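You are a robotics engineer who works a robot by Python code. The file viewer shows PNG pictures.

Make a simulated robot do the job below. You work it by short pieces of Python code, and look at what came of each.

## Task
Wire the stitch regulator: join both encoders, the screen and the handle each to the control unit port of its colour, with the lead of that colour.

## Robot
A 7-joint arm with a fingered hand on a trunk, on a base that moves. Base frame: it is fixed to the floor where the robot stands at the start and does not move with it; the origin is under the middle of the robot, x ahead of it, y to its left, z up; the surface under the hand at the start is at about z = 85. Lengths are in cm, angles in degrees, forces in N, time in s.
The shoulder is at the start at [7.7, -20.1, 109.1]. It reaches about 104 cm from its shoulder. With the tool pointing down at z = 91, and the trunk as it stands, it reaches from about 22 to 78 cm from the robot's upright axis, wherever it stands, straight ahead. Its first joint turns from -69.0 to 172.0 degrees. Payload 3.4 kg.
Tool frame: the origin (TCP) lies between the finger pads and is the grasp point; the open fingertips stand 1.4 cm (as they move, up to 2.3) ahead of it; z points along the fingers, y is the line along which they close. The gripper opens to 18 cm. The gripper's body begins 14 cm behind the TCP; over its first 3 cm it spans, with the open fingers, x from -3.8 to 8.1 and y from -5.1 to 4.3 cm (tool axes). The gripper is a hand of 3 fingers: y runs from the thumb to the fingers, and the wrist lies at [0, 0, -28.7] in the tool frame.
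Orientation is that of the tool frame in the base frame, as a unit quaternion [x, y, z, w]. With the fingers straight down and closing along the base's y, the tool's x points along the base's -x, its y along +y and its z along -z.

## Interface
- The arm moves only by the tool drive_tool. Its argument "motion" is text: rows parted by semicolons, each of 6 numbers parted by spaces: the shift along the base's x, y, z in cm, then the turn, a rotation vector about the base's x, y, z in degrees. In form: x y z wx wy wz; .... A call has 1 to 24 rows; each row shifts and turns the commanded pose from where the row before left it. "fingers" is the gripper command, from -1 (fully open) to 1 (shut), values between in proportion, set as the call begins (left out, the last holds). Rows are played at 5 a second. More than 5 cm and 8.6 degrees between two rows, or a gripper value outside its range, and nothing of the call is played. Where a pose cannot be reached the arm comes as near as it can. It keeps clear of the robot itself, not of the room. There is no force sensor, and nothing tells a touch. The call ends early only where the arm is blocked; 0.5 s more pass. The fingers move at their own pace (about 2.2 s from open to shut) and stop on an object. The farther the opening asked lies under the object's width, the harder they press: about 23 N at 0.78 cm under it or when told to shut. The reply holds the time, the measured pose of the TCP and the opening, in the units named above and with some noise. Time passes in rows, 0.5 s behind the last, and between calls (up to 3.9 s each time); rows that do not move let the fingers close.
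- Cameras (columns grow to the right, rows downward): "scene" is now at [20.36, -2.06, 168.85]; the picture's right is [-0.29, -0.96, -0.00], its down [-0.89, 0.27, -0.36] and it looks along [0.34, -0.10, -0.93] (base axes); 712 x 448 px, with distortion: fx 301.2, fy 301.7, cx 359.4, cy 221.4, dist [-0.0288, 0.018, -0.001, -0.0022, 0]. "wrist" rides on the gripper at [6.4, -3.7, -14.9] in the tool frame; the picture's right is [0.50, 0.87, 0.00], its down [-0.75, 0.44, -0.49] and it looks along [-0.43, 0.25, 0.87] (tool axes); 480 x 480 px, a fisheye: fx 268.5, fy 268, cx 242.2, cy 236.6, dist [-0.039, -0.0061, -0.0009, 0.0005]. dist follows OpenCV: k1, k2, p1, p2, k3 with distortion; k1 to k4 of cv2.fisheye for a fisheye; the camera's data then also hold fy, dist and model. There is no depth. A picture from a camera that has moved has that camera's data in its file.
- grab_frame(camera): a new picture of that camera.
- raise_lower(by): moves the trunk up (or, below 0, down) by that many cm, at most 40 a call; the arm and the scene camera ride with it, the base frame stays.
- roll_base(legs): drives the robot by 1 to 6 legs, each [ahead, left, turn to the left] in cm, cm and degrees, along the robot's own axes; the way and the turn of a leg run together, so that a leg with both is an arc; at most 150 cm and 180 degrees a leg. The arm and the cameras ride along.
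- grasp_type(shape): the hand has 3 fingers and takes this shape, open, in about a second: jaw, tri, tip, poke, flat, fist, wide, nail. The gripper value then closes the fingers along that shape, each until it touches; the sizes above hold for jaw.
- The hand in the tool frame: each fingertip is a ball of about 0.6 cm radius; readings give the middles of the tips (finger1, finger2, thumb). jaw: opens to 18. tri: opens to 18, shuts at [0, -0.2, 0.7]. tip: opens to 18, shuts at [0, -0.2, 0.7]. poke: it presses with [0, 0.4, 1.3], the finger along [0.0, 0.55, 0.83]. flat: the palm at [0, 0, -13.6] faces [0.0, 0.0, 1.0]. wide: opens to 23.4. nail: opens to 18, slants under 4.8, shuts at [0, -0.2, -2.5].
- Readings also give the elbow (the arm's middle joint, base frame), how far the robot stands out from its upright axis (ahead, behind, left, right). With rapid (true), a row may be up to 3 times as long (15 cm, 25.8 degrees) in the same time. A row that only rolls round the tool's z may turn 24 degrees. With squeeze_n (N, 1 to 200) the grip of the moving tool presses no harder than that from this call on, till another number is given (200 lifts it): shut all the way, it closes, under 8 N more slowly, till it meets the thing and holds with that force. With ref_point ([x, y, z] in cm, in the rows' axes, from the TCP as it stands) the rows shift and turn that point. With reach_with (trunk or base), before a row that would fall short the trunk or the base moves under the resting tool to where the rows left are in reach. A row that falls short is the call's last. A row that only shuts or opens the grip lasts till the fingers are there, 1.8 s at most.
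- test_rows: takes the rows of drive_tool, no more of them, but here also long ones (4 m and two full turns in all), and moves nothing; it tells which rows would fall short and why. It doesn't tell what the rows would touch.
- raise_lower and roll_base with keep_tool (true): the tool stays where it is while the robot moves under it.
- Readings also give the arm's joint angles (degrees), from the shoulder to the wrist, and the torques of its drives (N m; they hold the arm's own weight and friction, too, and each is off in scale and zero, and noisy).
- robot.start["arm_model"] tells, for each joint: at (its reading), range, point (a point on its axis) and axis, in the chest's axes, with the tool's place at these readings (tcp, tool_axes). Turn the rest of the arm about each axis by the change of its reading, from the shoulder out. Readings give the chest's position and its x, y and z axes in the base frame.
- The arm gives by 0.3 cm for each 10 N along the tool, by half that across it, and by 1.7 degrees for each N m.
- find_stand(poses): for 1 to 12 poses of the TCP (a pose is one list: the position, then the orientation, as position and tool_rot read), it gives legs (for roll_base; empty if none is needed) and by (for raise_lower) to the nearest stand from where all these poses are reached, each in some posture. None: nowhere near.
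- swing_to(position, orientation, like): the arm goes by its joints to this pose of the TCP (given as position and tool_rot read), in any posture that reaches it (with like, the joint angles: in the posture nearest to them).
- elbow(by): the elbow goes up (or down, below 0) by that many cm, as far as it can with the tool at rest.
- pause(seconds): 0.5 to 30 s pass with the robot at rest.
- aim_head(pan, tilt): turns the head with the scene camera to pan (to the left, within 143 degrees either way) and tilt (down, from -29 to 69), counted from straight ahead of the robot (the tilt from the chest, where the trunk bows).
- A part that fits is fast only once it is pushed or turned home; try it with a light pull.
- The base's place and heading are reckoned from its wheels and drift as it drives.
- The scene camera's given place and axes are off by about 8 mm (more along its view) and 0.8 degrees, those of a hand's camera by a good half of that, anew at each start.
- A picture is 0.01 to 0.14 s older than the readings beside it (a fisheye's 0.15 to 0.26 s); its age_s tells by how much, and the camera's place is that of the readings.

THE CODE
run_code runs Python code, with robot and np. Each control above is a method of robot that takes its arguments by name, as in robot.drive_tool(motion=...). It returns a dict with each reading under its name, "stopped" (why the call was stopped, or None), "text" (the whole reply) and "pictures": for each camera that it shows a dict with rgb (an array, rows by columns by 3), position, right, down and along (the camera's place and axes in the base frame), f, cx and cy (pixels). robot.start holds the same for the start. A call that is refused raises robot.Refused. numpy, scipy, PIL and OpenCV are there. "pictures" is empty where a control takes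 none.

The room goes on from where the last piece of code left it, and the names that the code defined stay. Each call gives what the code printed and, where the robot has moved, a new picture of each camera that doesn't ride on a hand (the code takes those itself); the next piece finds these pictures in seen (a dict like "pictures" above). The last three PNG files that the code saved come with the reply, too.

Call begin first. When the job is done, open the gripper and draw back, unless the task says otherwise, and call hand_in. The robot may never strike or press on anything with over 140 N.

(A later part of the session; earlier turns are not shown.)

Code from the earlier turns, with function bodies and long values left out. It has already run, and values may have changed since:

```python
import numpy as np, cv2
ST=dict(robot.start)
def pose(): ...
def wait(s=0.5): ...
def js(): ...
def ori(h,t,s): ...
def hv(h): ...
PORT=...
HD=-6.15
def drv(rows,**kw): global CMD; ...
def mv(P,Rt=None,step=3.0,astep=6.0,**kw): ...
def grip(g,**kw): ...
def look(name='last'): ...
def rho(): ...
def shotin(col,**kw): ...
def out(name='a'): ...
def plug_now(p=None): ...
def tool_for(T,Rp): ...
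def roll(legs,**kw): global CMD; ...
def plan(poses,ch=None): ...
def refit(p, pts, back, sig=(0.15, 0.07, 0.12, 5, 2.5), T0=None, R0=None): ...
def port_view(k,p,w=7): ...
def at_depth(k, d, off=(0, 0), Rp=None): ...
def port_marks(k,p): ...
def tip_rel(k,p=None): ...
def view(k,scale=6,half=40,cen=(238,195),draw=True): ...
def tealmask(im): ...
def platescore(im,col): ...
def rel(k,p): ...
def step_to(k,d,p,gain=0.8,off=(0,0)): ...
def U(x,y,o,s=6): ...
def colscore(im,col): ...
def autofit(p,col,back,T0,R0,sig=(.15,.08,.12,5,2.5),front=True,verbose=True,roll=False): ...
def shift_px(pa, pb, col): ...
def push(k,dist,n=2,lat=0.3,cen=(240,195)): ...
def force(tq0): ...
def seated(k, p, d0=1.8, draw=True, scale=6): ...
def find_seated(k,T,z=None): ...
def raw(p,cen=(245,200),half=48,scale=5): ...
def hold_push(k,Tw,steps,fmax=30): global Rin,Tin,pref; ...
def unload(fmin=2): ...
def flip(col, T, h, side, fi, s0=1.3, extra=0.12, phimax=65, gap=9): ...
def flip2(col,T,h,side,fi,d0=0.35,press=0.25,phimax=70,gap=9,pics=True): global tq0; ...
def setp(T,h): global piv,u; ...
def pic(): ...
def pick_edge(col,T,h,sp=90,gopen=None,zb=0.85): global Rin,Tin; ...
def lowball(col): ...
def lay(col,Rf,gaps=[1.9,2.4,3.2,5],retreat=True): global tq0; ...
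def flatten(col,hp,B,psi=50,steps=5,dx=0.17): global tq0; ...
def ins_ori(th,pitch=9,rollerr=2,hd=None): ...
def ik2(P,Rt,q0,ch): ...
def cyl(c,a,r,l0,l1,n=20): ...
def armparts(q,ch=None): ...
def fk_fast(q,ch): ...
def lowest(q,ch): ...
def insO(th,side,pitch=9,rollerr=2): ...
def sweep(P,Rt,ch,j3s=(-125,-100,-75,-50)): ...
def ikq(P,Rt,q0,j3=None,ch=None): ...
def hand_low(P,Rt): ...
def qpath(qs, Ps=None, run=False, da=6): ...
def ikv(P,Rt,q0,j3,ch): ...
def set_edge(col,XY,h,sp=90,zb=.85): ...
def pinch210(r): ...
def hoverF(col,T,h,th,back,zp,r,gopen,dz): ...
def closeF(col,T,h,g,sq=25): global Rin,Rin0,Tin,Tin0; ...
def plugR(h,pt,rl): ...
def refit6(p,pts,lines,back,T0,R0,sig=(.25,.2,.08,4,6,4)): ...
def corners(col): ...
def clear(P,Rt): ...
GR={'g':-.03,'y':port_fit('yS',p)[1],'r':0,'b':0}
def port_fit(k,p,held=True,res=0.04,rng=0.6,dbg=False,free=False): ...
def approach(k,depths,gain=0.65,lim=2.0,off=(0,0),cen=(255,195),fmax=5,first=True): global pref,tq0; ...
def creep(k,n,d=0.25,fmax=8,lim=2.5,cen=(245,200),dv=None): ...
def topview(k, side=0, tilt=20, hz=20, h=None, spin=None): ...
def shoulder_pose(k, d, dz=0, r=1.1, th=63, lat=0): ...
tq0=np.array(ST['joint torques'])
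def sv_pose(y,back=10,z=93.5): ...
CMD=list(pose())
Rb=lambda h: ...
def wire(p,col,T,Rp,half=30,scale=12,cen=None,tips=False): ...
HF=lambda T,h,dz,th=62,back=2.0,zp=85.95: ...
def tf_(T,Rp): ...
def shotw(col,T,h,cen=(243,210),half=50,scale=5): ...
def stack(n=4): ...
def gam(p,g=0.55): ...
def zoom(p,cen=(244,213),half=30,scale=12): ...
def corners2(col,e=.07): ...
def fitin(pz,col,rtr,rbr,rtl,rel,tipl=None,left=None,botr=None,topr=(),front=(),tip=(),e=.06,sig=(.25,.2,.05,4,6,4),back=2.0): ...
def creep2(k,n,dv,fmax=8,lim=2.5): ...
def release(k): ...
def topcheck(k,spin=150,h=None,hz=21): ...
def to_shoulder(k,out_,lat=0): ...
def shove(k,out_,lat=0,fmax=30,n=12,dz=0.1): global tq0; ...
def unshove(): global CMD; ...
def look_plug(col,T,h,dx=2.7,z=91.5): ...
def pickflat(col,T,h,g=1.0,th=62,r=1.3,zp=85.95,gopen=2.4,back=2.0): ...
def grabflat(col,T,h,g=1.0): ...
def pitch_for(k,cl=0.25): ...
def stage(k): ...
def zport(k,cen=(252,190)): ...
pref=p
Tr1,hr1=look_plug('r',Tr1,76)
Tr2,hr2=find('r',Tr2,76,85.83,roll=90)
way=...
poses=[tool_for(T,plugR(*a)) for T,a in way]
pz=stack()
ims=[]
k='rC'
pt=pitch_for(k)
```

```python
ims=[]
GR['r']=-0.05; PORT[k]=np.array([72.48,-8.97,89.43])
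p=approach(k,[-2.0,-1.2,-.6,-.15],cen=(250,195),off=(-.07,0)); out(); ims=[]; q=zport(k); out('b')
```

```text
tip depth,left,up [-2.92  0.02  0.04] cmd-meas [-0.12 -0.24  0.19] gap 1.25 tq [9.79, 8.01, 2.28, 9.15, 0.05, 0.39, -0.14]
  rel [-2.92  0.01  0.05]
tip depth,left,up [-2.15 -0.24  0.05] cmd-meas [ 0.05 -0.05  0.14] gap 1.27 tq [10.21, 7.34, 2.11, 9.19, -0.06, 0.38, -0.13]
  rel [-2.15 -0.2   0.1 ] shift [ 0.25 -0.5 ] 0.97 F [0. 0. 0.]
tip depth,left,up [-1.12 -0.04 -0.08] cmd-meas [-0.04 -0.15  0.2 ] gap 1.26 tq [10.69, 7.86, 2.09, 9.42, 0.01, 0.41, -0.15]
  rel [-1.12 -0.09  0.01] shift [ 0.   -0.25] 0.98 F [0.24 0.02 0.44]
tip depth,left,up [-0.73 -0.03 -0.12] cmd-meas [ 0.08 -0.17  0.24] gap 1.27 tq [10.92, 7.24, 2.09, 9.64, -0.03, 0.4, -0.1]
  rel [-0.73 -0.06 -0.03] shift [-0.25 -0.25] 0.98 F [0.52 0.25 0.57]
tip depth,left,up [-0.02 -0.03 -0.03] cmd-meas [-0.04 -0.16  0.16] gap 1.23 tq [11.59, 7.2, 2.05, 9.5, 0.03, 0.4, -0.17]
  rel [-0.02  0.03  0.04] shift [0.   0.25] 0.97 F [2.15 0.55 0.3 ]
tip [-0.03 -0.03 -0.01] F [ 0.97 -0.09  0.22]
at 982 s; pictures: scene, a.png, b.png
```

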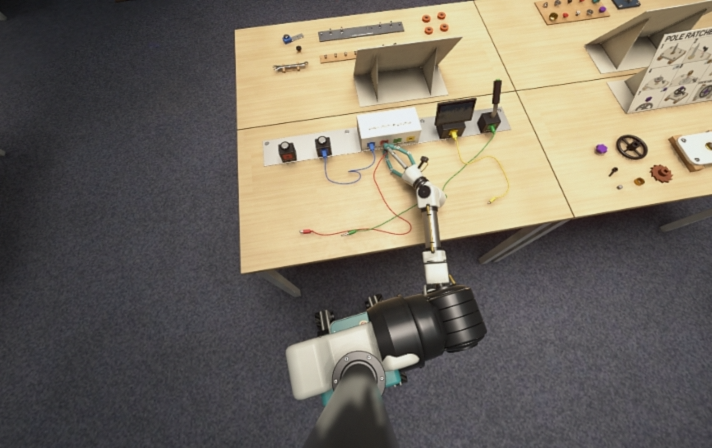

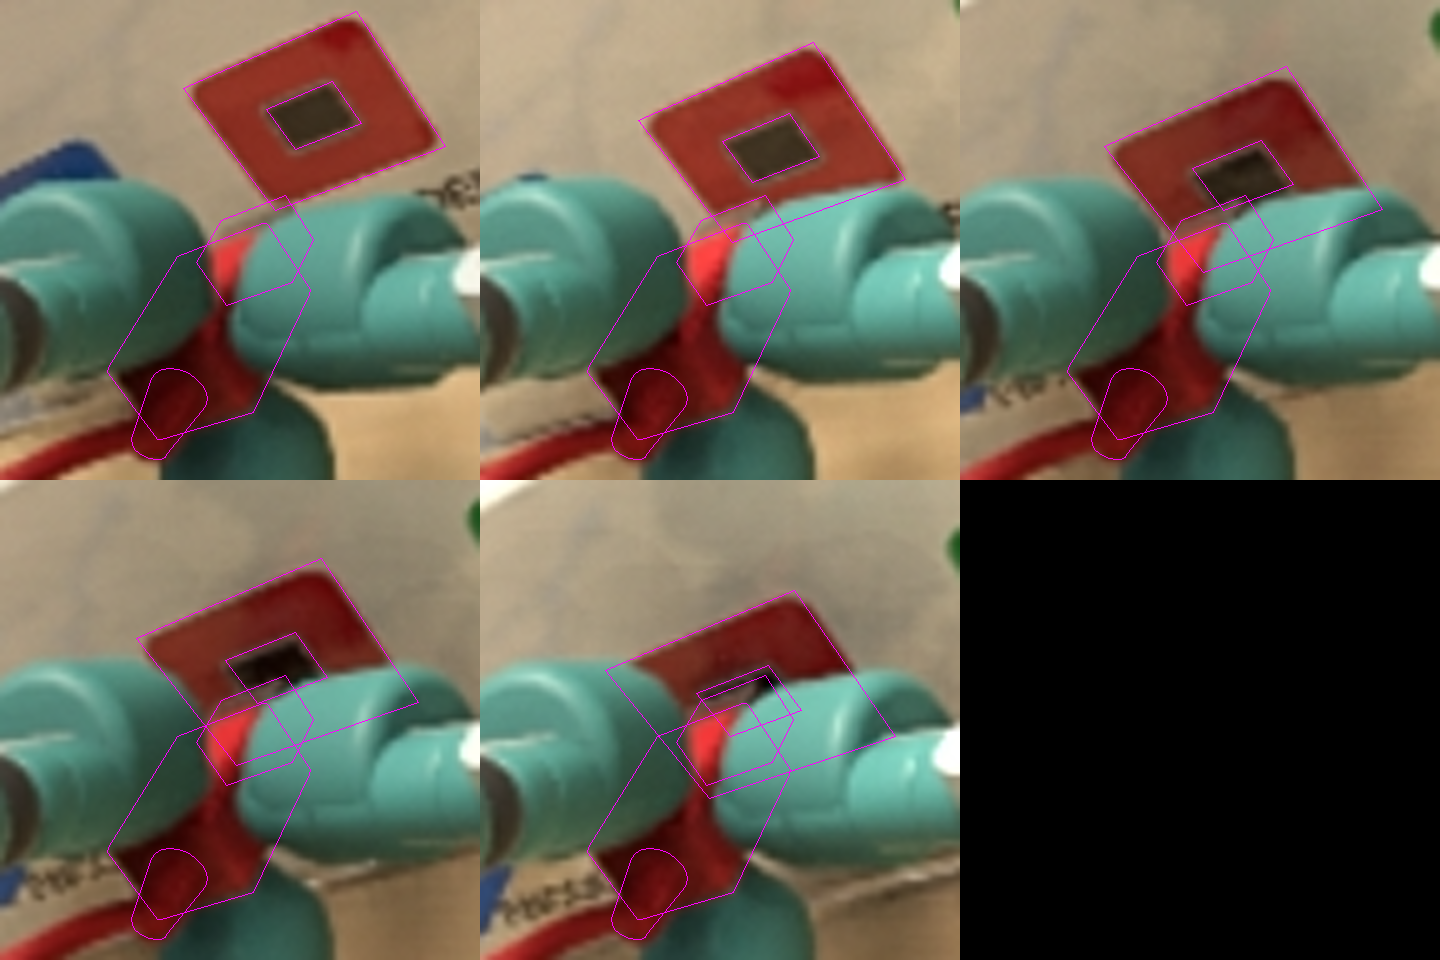

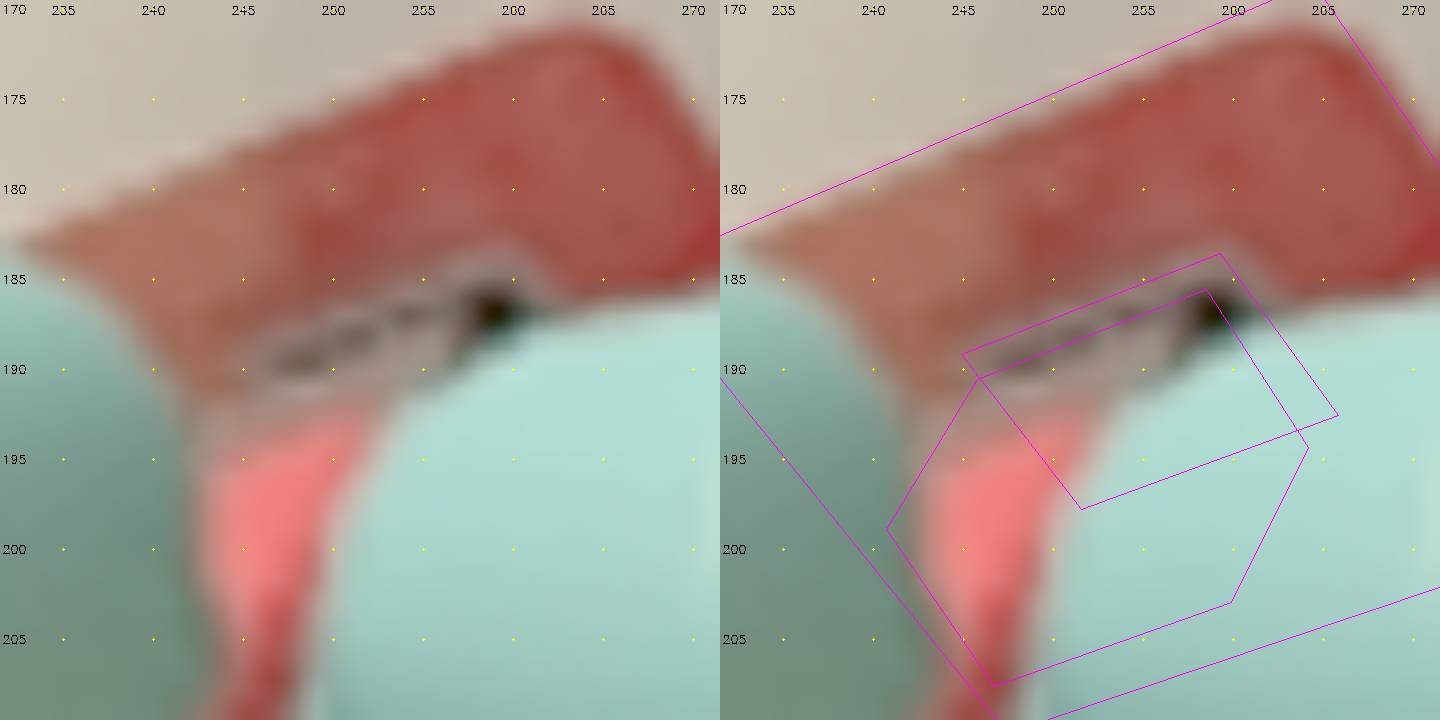

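```python
ims=[]
drv([np.r_[hv(HD)*.05-hv(HD+90)*.13,0,0,0]]); wait(.5); print(tip_rel(k))
p=creep2(k,3,hv(HD)*.18,fmax=5.5,lim=2.2); out(); ims=[]; q=zport(k); out('b')
```

```text
[-0.   -0.33  0.11]
tip [-0.06 -0.28 -0.05] F [2.05 0.3  0.08] slip [0.25 0.25] 0.93 gap 1.12
tip [ 0.23 -0.25 -0.  ] F [ 4.7   0.79 -0.81] slip [-0.75  0.75] 0.95 gap 1.13
tip [ 0.37 -0.29 -0.07] F [ 7.28  1.13 -0.51] slip [-1.    1.25] 0.92 gap 1.2
stop
tip [ 0.38 -0.28 -0.08] F [ 5.47  0.72 -0.15]
at 988 s; pictures: scene, a.png, b.png
```

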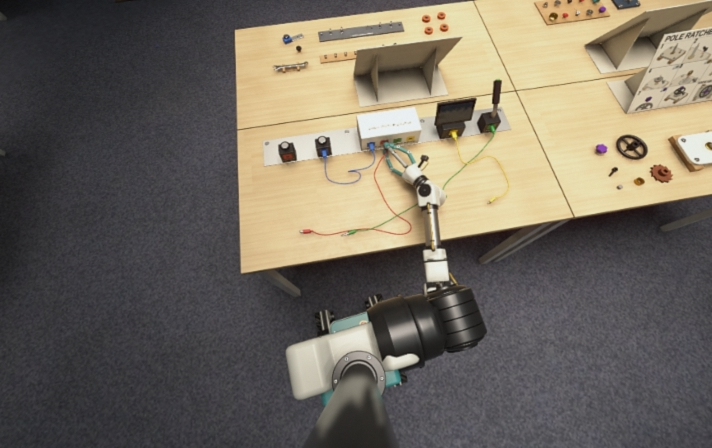

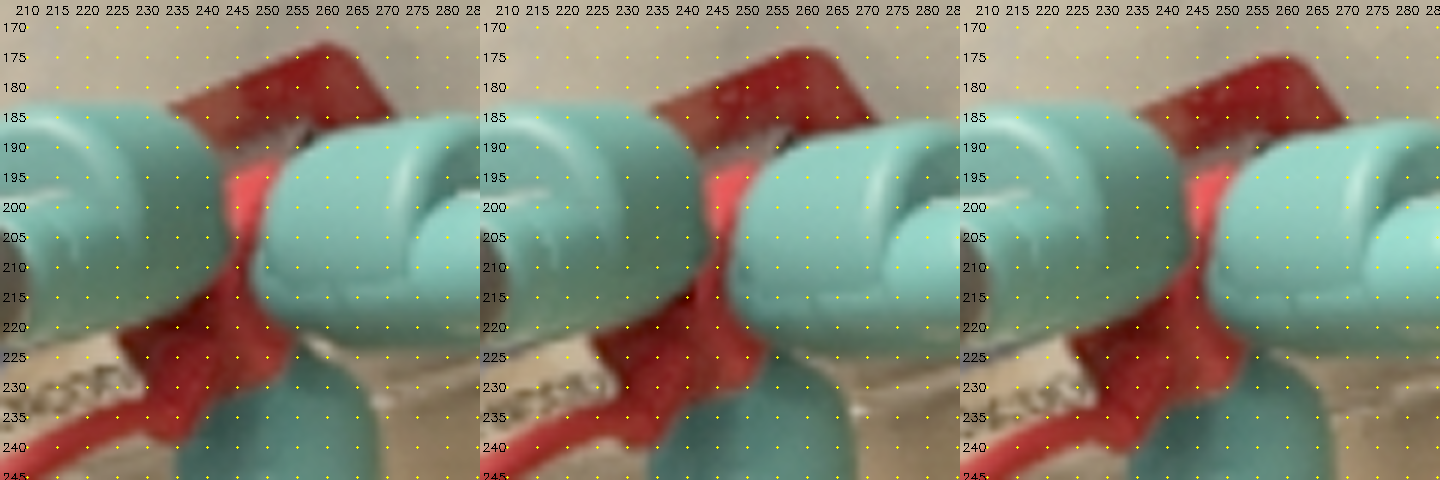

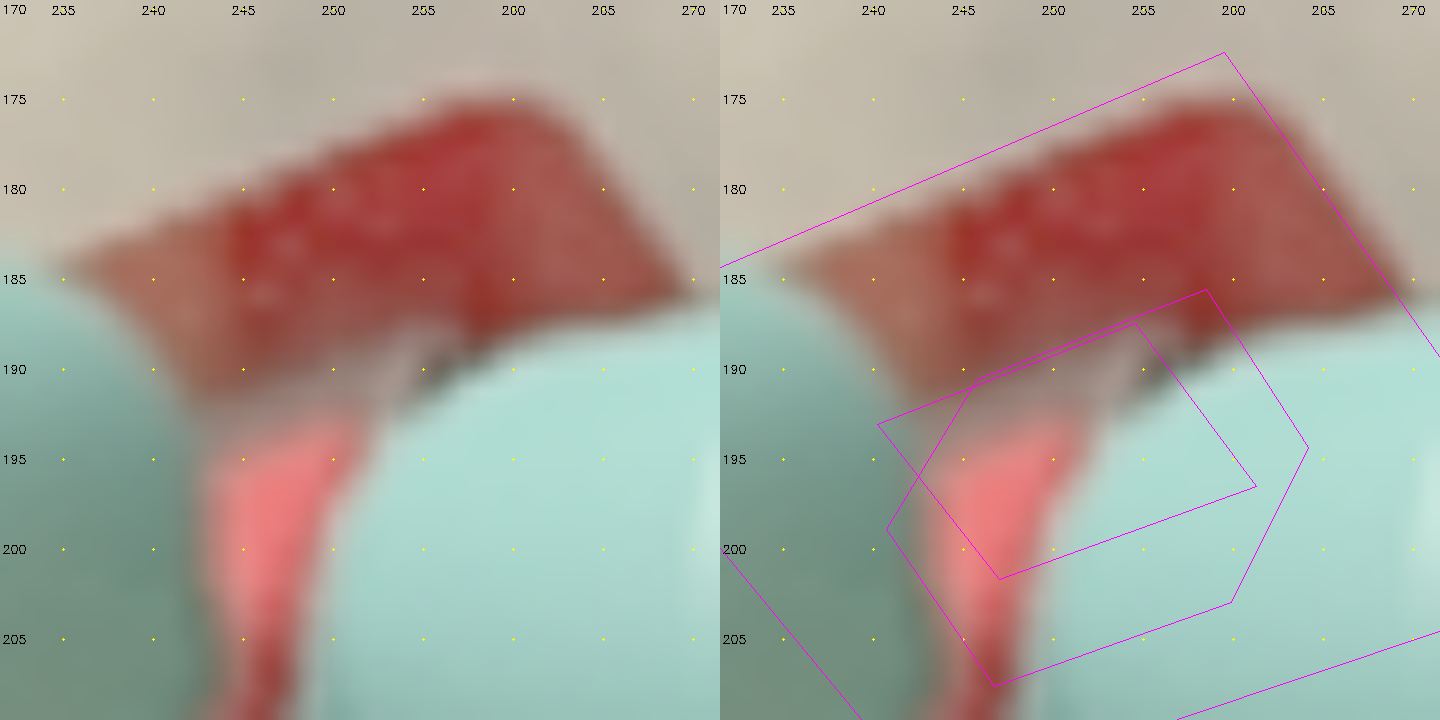

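```python
ims=[]
print(grip(0.65,squeeze_n=25)); wait(.5)
p=look(); ims.append(zoom(gam(p,.65),cen=(246,206),half=40,scale=6)); print(force(tq0),shift_px(pref,p,k[0])); pref=p
p=creep2(k,5,hv(HD)*.18+np.array([0,0,-.025]),fmax=16.5,lim=3.5); print(ST['fingertips']); out()
```

```text
(1.26, [[0.12, 0.03, 0.43], [-0.98, 0.61, 0.61], [0.04, -1.14, 0.62]])
[ 4.91  1.2  -0.24] (array([-1.75,  2.75]), 0.9476568698883057)
tip [ 0.5  -0.22 -0.13] F [ 6.92  1.23 -0.48] slip [-0.25  0.  ] 0.99 gap 1.28
tip [ 0.64 -0.28 -0.05] F [7.82 2.05 0.09] slip [0.   0.25] 0.99 gap 1.32
tip [ 0.81 -0.28 -0.23] F [10.42  2.51  0.04] slip [-0.25  0.5 ] 0.99 gap 1.31
tip [ 0.85 -0.32 -0.09] F [14.61  2.73 -0.26] slip [-0.25  0.75] 0.97 gap 1.35
tip [ 0.77 -0.26 -0.11] F [14.54  1.88  0.16] slip [-0.25  0.75] 0.97 gap 1.35
[[0.08, 0.11, 0.22], [-0.97, 0.58, 0.68], [0.04, -1.14, 0.62]]
at 996 s; pictures: scene, a.png
```

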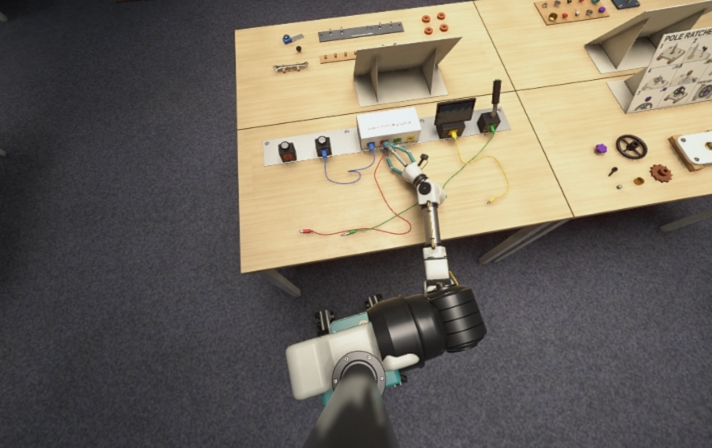

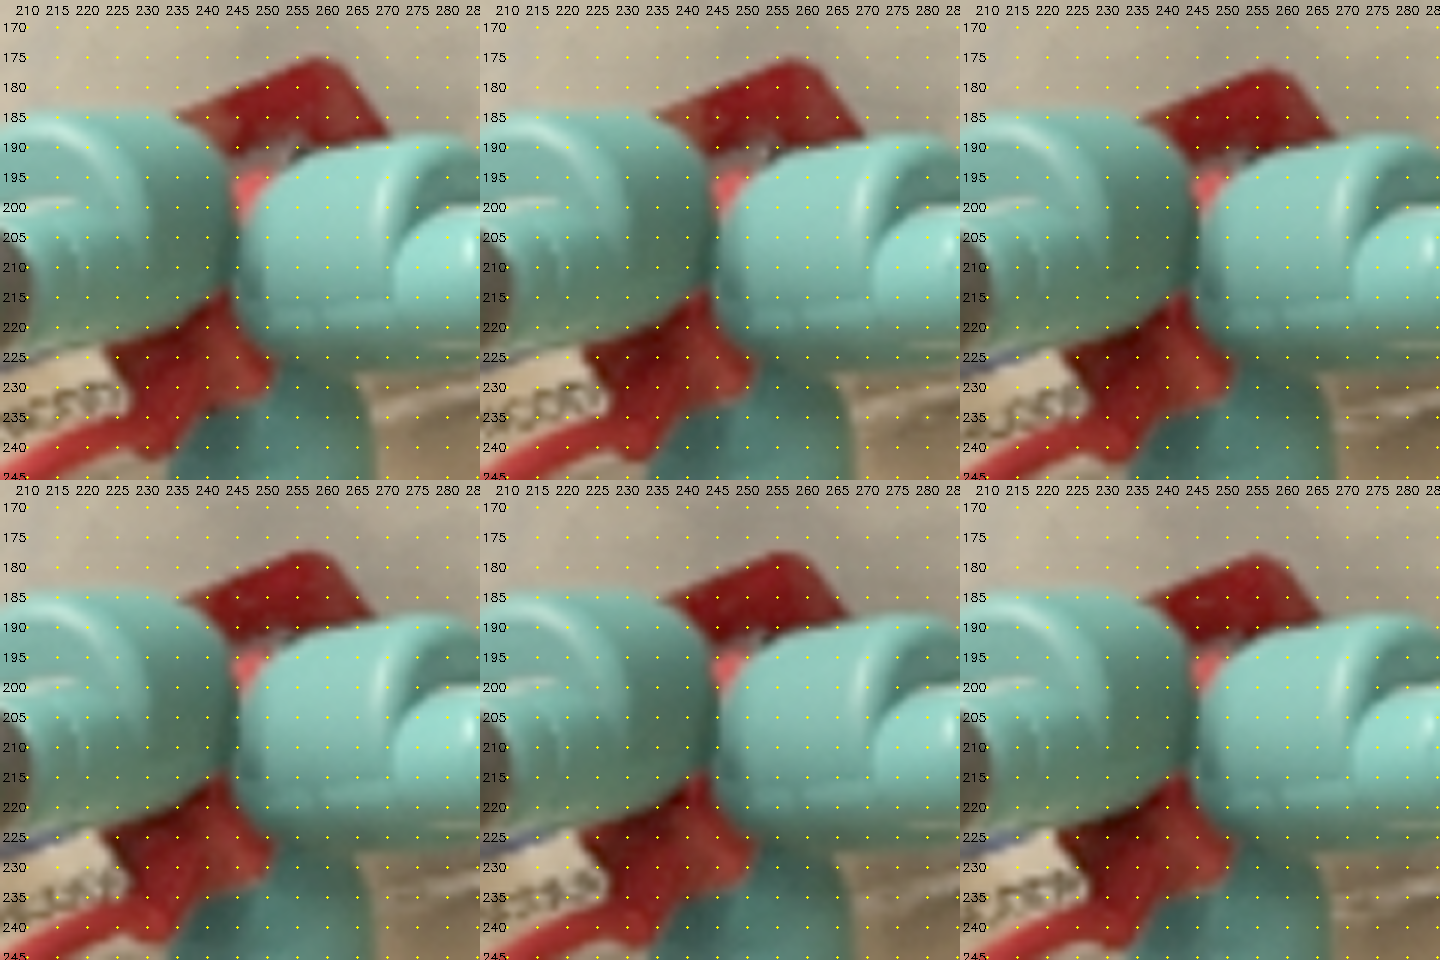

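```python
ims=[]
p=creep2(k,3,hv(HD)*.18+np.array([0,0,-.04]),fmax=18.5,lim=4); print(ST['fingertips'])
release(k); out()
```

```text
tip [ 0.82 -0.27 -0.12] F [18.85  3.41 -0.94] slip [-0.25  0.75] 0.95 gap 1.39
stop
[[0.08, 0.11, 0.22], [-0.97, 0.58, 0.68], [0.04, -1.14, 0.62]]
 F [18.85  3.41 -0.94]
 F [10.04  3.12  0.56]
 F [4.87 3.2  0.05]
 F [0.98 3.07 1.55]
at 1007 s; pictures: scene, a.png
```

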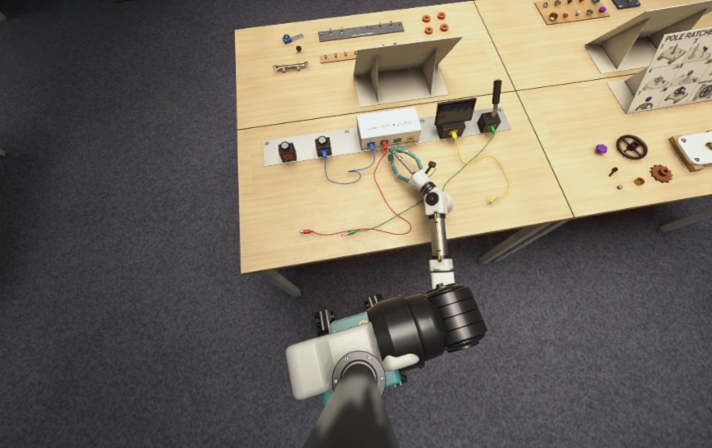

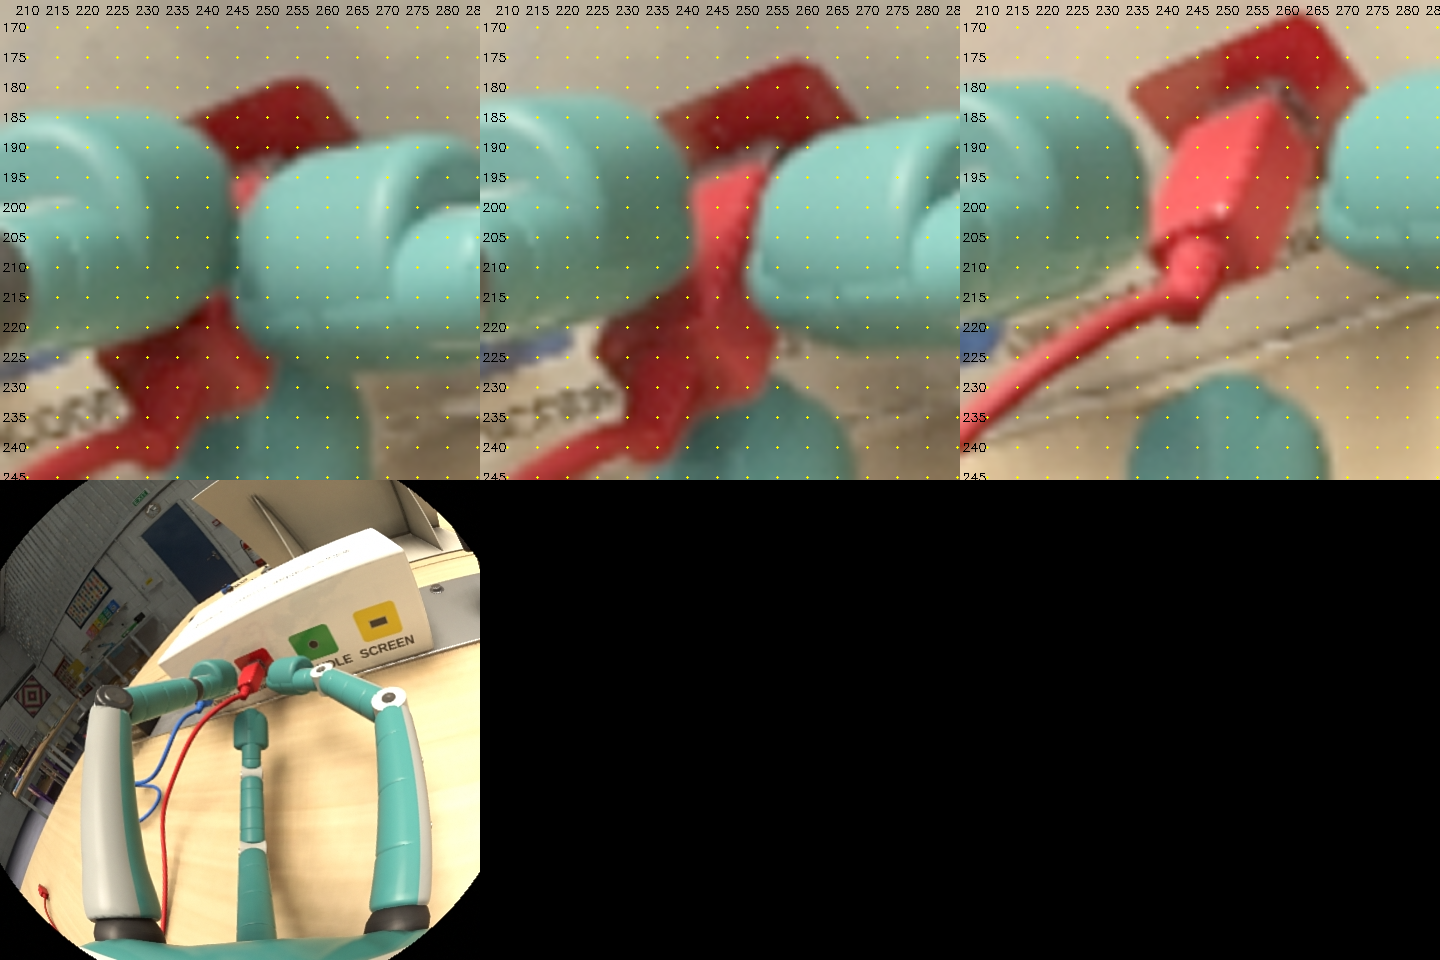

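```python
ims=[]
mv(CMD[0]-hv(HD)*1.0-hv(HD+90)*1.5+np.array([0,0,.5]),step=1); mv(CMD[0]+[0,0,3],step=1.5)
to_shoulder(k,.55); ims.append(look()['rgb'].copy()); out()
```

```text
[67.5, -8.33, 95.19] [6.8, 17.1, -10.2, 107.1, -6.3, -51.1, 86.6] [7.7, -7.28, 96.96] [-1.39, 23.08, 133.15]
at 1014 s; pictures: scene, a.png
```

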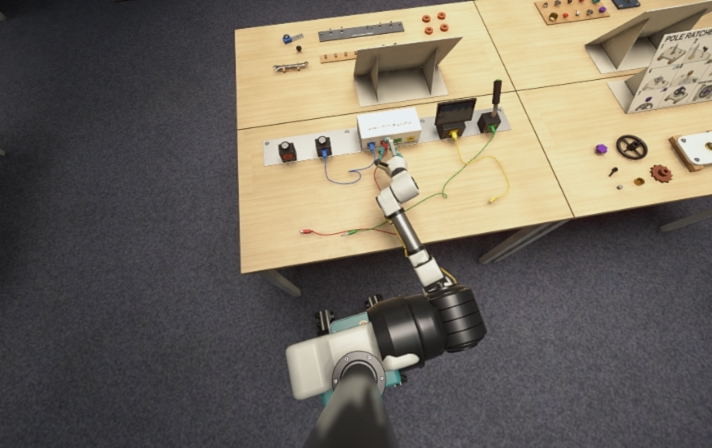

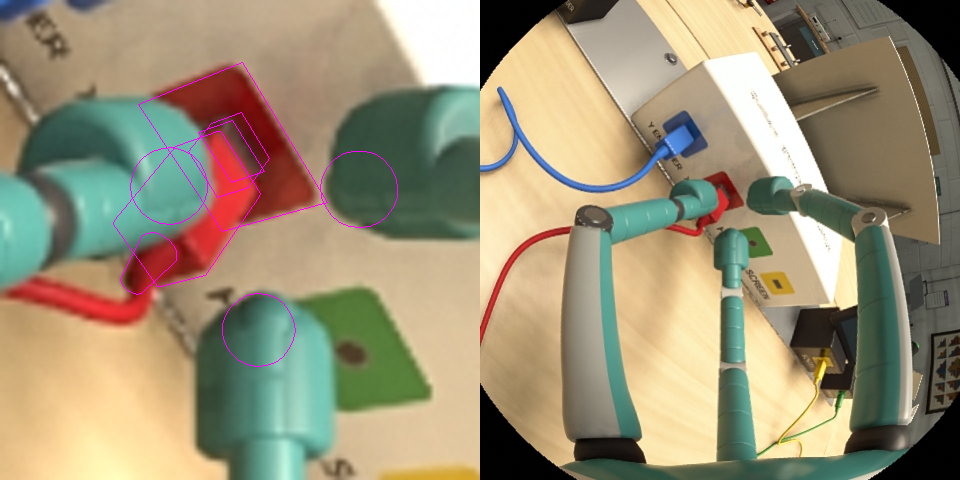

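```python
ims=[]
shove(k,.55,lat=0,dz=0.05,fmax=27); out()
```

```text
(array([-0.05,  0.01, -0.05]), array([ 0.1 , -0.2 ,  0.17]))
(0.67, [[0.4, 0.31, 0.49], [-0.74, 0.46, 0.73], [-0.11, -0.82, 0.67]])
fwd 0.15 left -0.09 up -0.01 F [ 4.11 -0.05 -0.04] gap 0.51
fwd 0.33 left -0.04 up 0.22 F [ 6.76 -0.41 -0.23] gap 0.5
fwd 0.38 left -0.11 up 0.28 F [ 7.81 -0.44  0.33] gap 0.56
fwd 0.49 left -0.11 up 0.09 F [10.17 -0.66 -0.07] gap 0.57
fwd 0.96 left 0.04 up 0.16 F [ 8.88 -0.2  -0.17] gap 0.58
fwd 1.00 left -0.10 up 0.17 F [13.25 -0.65 -0.19] gap 0.65
fwd 1.00 left -0.06 up 0.16 F [21.4   0.14 -1.21] gap 0.73
fwd 1.03 left -0.07 up 0.19 F [23.12 -0.22  0.38] gap 0.77
fwd 1.08 left -0.07 up 0.29 F [27.87  0.84 -1.22] gap 0.84
at 1030 s; pictures: scene, a.png
```

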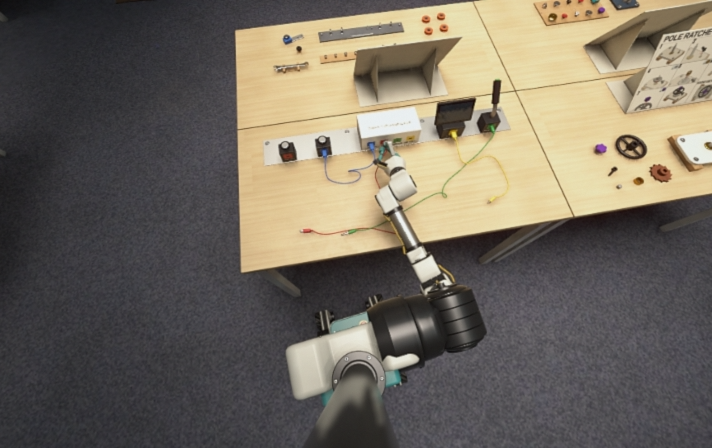

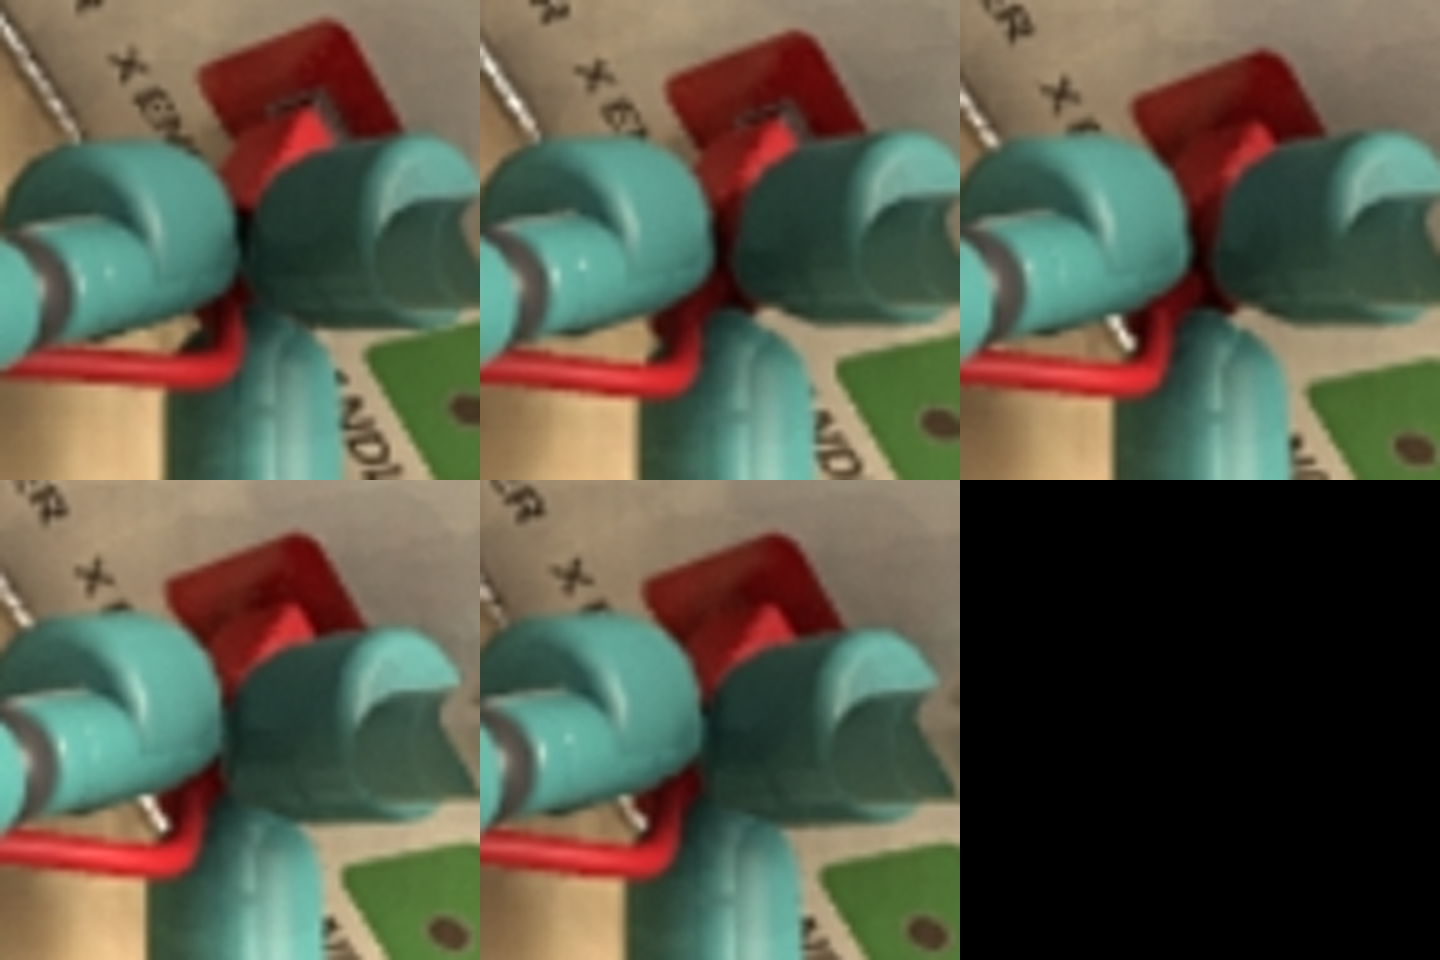

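```python
ims=[]
unshove(); p=topcheck(k); out()
```

```text
F [27.87  0.84 -1.22]
 F [16.34  0.75 -0.84]
 F [ 7.52 -0.5  -0.53]
 F [ 3.2  -0.26 -0.59]
[67.99, -9.22, 94.22] [43.2, 7.2, 1.1, 77.5, 7.7, -106.6, 109.2] [28.6, -1.08, 107.39] [-1.22, 23.16, 133.09]
at 1041 s; pictures: scene, a.png
```

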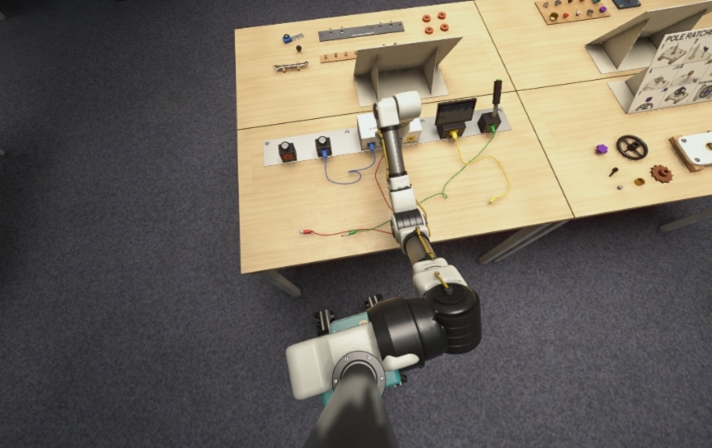

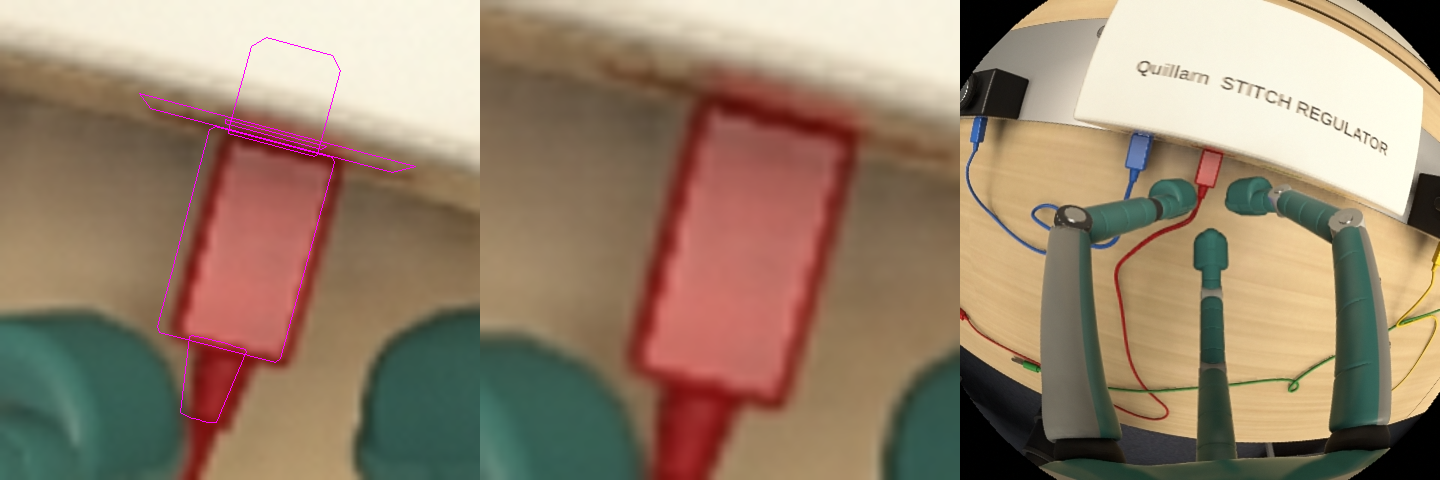

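```python
ims=[]
mv(np.array([60,4,103.]),ori(25,30,160),step=3); js()
roll([[-1,15,0]])
P=Tr2+hv(77-90)*2.7+hv(77); P[2]=91.5
plan([(P,ori(52,42,172)),hoverF('r',Tr2,77,62,2.0,85.95,1.3,2.4,0)])
Tr2,hr2=look_plug('r',Tr2,77); out()
```

```text
[59.88, 3.72, 103.2] [29.8, 5.8, -5.1, 117.0, 19.7, -115.4, 101.8] [22.08, -0.04, 101.36] [-1.25, 23.19, 133.11]
[-2.96, 38.52, 0.1]
[58.82, 19.62, 103.37] [30.0, 5.8, -4.9, 116.8, 19.8, -115.6, 101.7] [20.87, 14.8, 101.38] [-2.42, 39.38, 133.1]
[47.5 32.2 91.5] [  7.  34. -27. 130.  42. -72.  92.] 0.0 0.0 [  5.89  -0.97 101.21]
[44.1 29.5 86.9] [  4.  47. -22. 111.  97. -54.  -4.] 0.0 0.0 [  4.35  -7.85 106.51]
drv: off [-0.2   1.68 -0.02] 1, 4.64, 3.48, 7.8, -0.34, 0.52, -0.18]
elbow: [4.62, 5.95, 96.97]
joints allow a turn about the tool's z of: [110.0, -360.0]
trunk travel left (down, up): [-43.7, 10.5]
robot x, y, heading: [-3.14, 38.13, 0.6]
stands out: [54.4, 27.9, 25.8, 40.2]
chest position: [-2.62, 37.61, 133.04]
chest axes: [[1.0, 0.0055, -0.0079], [-0.0054, 1.0, 0.0036], [0.008, -0.0036, 1.0]]
head pan, tilt: [-16.6, 68.8]
[47.69, 30.49, 91.52] [3.5, 20.3, -16.8, 129.4, 38.6, -84.0, 81.8] [4.62, 5.95, 96.97] [-2.62, 37.61, 133.04]
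find [44.67 31.78 85.83] 78.3 31.4
at 1051 s; pictures: scene, a.png
```

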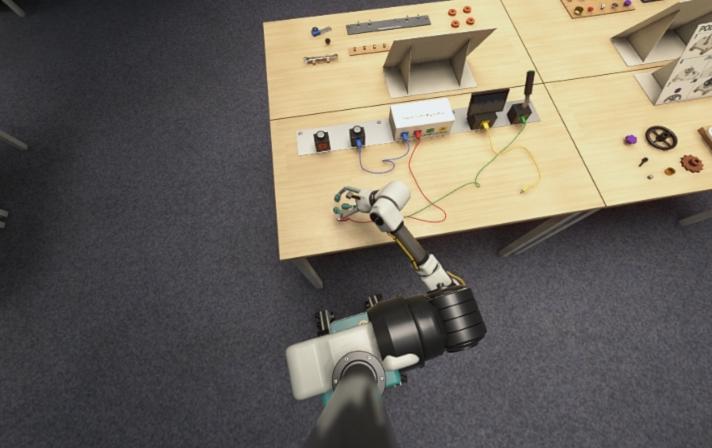

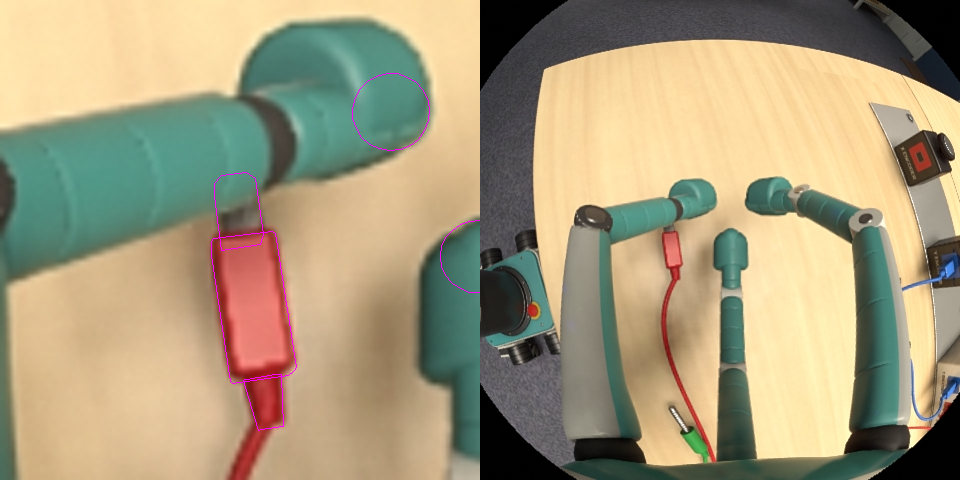

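```python
ims=[]
CMD=list(pose())
pickflat('r',Tr2,hr2); js(); print(lowest(ST['joint angles'],None)); out()
```

```text
[44.2 29.5 86.9] [  6.  45. -24. 110.  95. -56.  -2.] 0.0 0.0 [  5.    -8.55 105.36]
[43.87, 29.52, 91.25] [1.3, 35.6, -9.5, 117.0, 87.2, -69.6, 3.9] [3.11, -3.86, 101.44] [-2.55, 37.54, 133.07]
(array([-0.08, -0.1 ,  0.1 ]), array([-0.03,  0.21, -0.29]))
[-0.13  0.71 -2.58] [[44.45 30.93 88.08]
 [45.7  29.39 85.7 ]
 [42.7  29.91 85.62]]
[44.16, 29.68, 86.83] [0.7, 33.1, -10.7, 111.4, 86.2, -68.8, -2.5] [2.78, -2.43, 100.45] [-2.65, 37.6, 133.13]
9.970760071235745
at 1058 s; pictures: scene, a.png
```

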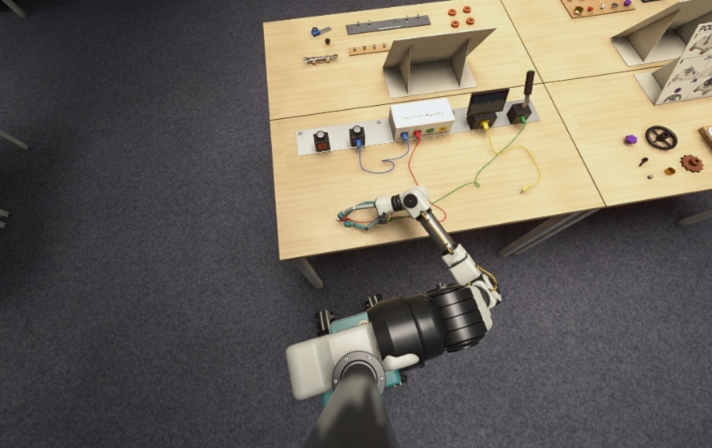

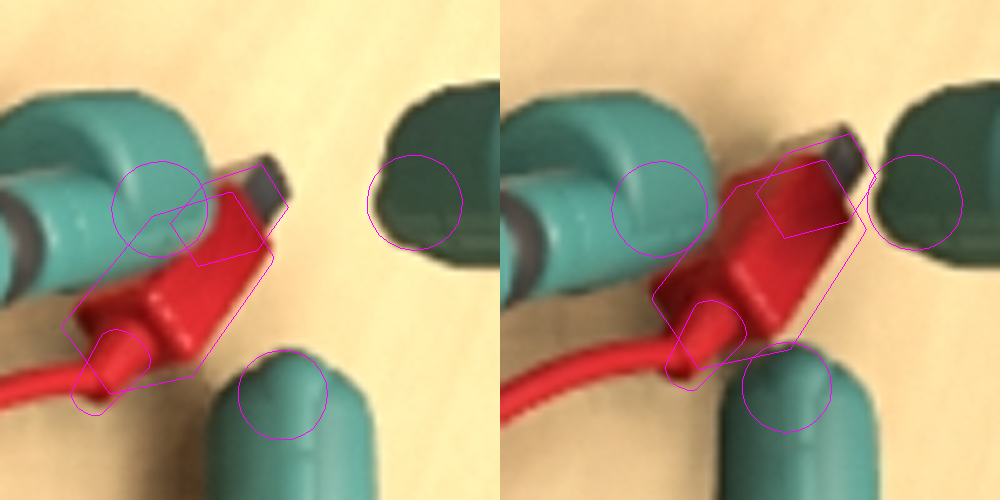

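```python
ims=[]
drv([np.r_[hv(hr2+90)*.12+[0,0,.05],0,0,0]])
p=grabflat('r',Tr2+hv(hr2+90)*.12,hr2)
way=[((45.5,31.5,92),(76,0,0)),((51,31,93),(62,-6,5)),((56,31,93.5),(45,-6,25))]
poses=[tool_for(T,plugR(*a)) for T,a in way]; plan(poses)
for i,(P,Rt) in enumerate(poses):
    mv(P,Rt,step=1.5,astep=5); js()
wait(.5); p=look(); ims.append(p['rgb'].copy()); out()
```

```text
pinch point in plug frame [-1.94 -0.26 -0.  ]
ct [44.19 29.54 86.93] gap 1.29 (array([0.5 , 1.18, 1.3 ]), array([0.46, 0.67, 0.71])) [9.32, 9.37, 5.24, 7.57, 0.1, 0.22, -0.1]
ct [44.11 29.66 89.84] gap 1.34 (array([0.5 , 1.08, 1.3 ]), array([0.46, 0.7 , 0.71])) [9.73, 9.19, 5.09, 7.48, 0.16, 0.33, -0.15]
[44.9 29.3 93.1] [  7.  49. -21. 118.  94. -55.   8.] 0.0 0.0 [  5.12 -10.3  107.25]
[50.  28.8 93.8] [  3.  43. -17. 117.  88. -47.  17.] 0.0 0.0 [  3.83  -7.78 104.5 ]
[54.6 29.  94.3] [  6.  41. -20. 114.  81. -40.  44.] 0.0 0.0 [  5.29  -6.39 103.59]
[44.69, 29.3, 92.72] [1.4, 35.7, -8.4, 118.9, 85.9, -69.2, 7.2] [3.03, -3.7, 101.68] [-2.58, 37.64, 133.11]
[49.59, 29.05, 93.72] [-0.5, 30.1, -5.6, 117.6, 80.9, -61.3, 15.2] [2.11, -1.04, 99.43] [-2.58, 37.69, 133.12]
[54.41, 29.16, 94.11] [1.8, 24.3, -5.6, 114.7, 73.5, -57.4, 39.4] [3.42, 2.58, 98.34] [-2.58, 37.71, 133.12]
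at 1068 s; pictures: scene, a.png
```

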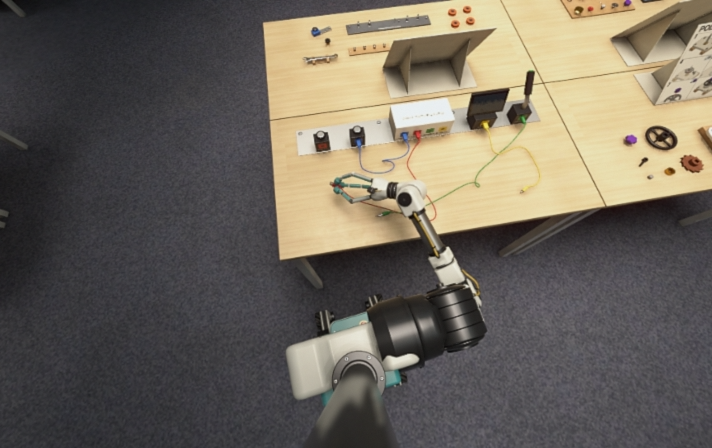

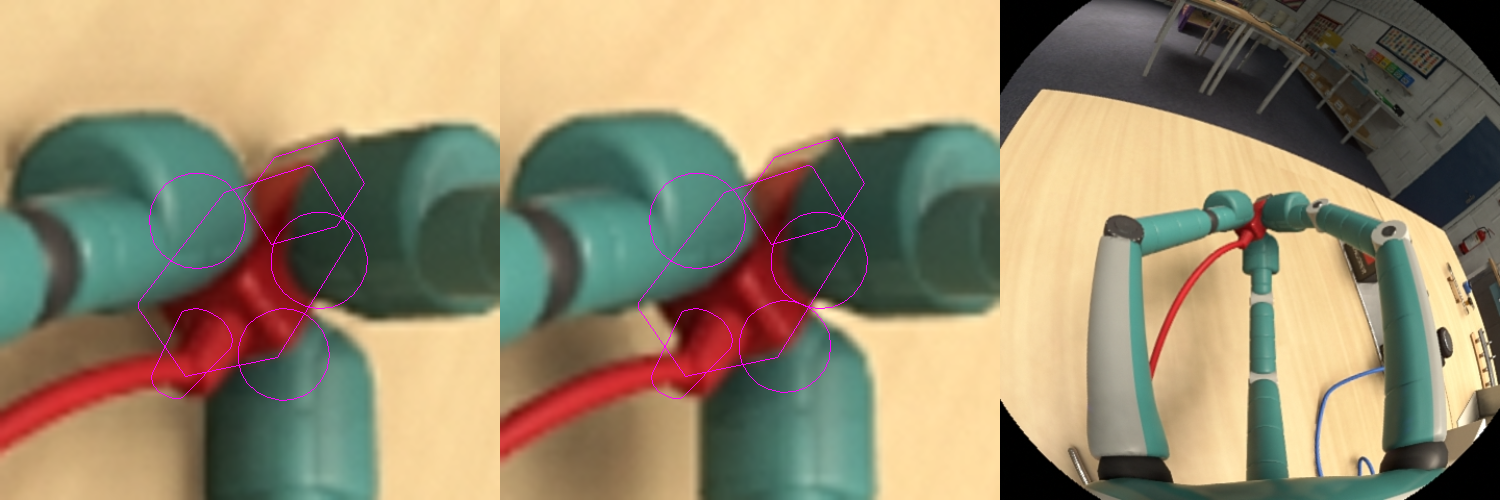

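```python
ims=[]
way=[((61,31,93.5),(22,2,55)),((65,31.5,93.3),(3,7,75)),((68.5,31.8,92.3),(HD,10,88))]
poses=[tool_for(T,plugR(*a)) for T,a in way]; plan(poses)
for i,(P,Rt) in enumerate(poses):
    mv(P,Rt,step=1.5,astep=5); js()
wait(.5); pz=stack(); ims.append(pz['rgb'].copy()); out(); ims=[zoom(gam(pz,.75))]; out('b'); print(rho(),ST['finger_gap'])
```

```text
[59.2 29.3 94.2] [  4.  29. -17. 113.  60. -38.  88.] 0.0 0.0 [ 4.76  0.19 99.19]
[62.8 30.3 93.9] [  1.   9. -13. 110.  35. -35. 115.] 0.0 0.0 [ 2.75 12.37 95.01]
[66.1 30.9 92.7] [  2.  -1. -11. 102.  25. -27. 127.] 0.0 0.0 [ 3.54 19.34 94.73]
[59.01, 29.5, 93.95] [2.1, 12.3, -3.3, 113.4, 58.3, -54.9, 76.0] [3.72, 9.85, 95.83] [-2.56, 37.71, 133.15]
[62.42, 30.39, 93.76] [0.3, -5.9, 0.6, 111.6, 40.7, -47.4, 95.1] [2.72, 22.16, 94.81] [-2.55, 37.82, 133.16]
[65.79, 31.11, 92.49] [1.5, -11.8, -0.3, 104.8, 33.9, -35.3, 107.7] [3.24, 26.09, 95.59] [-2.53, 37.83, 133.13]
(array([0.65, 1.26, 1.21]), array([0.5 , 0.79, 0.53])) 1.31
at 1073 s; pictures: scene, a.png, b.png
```

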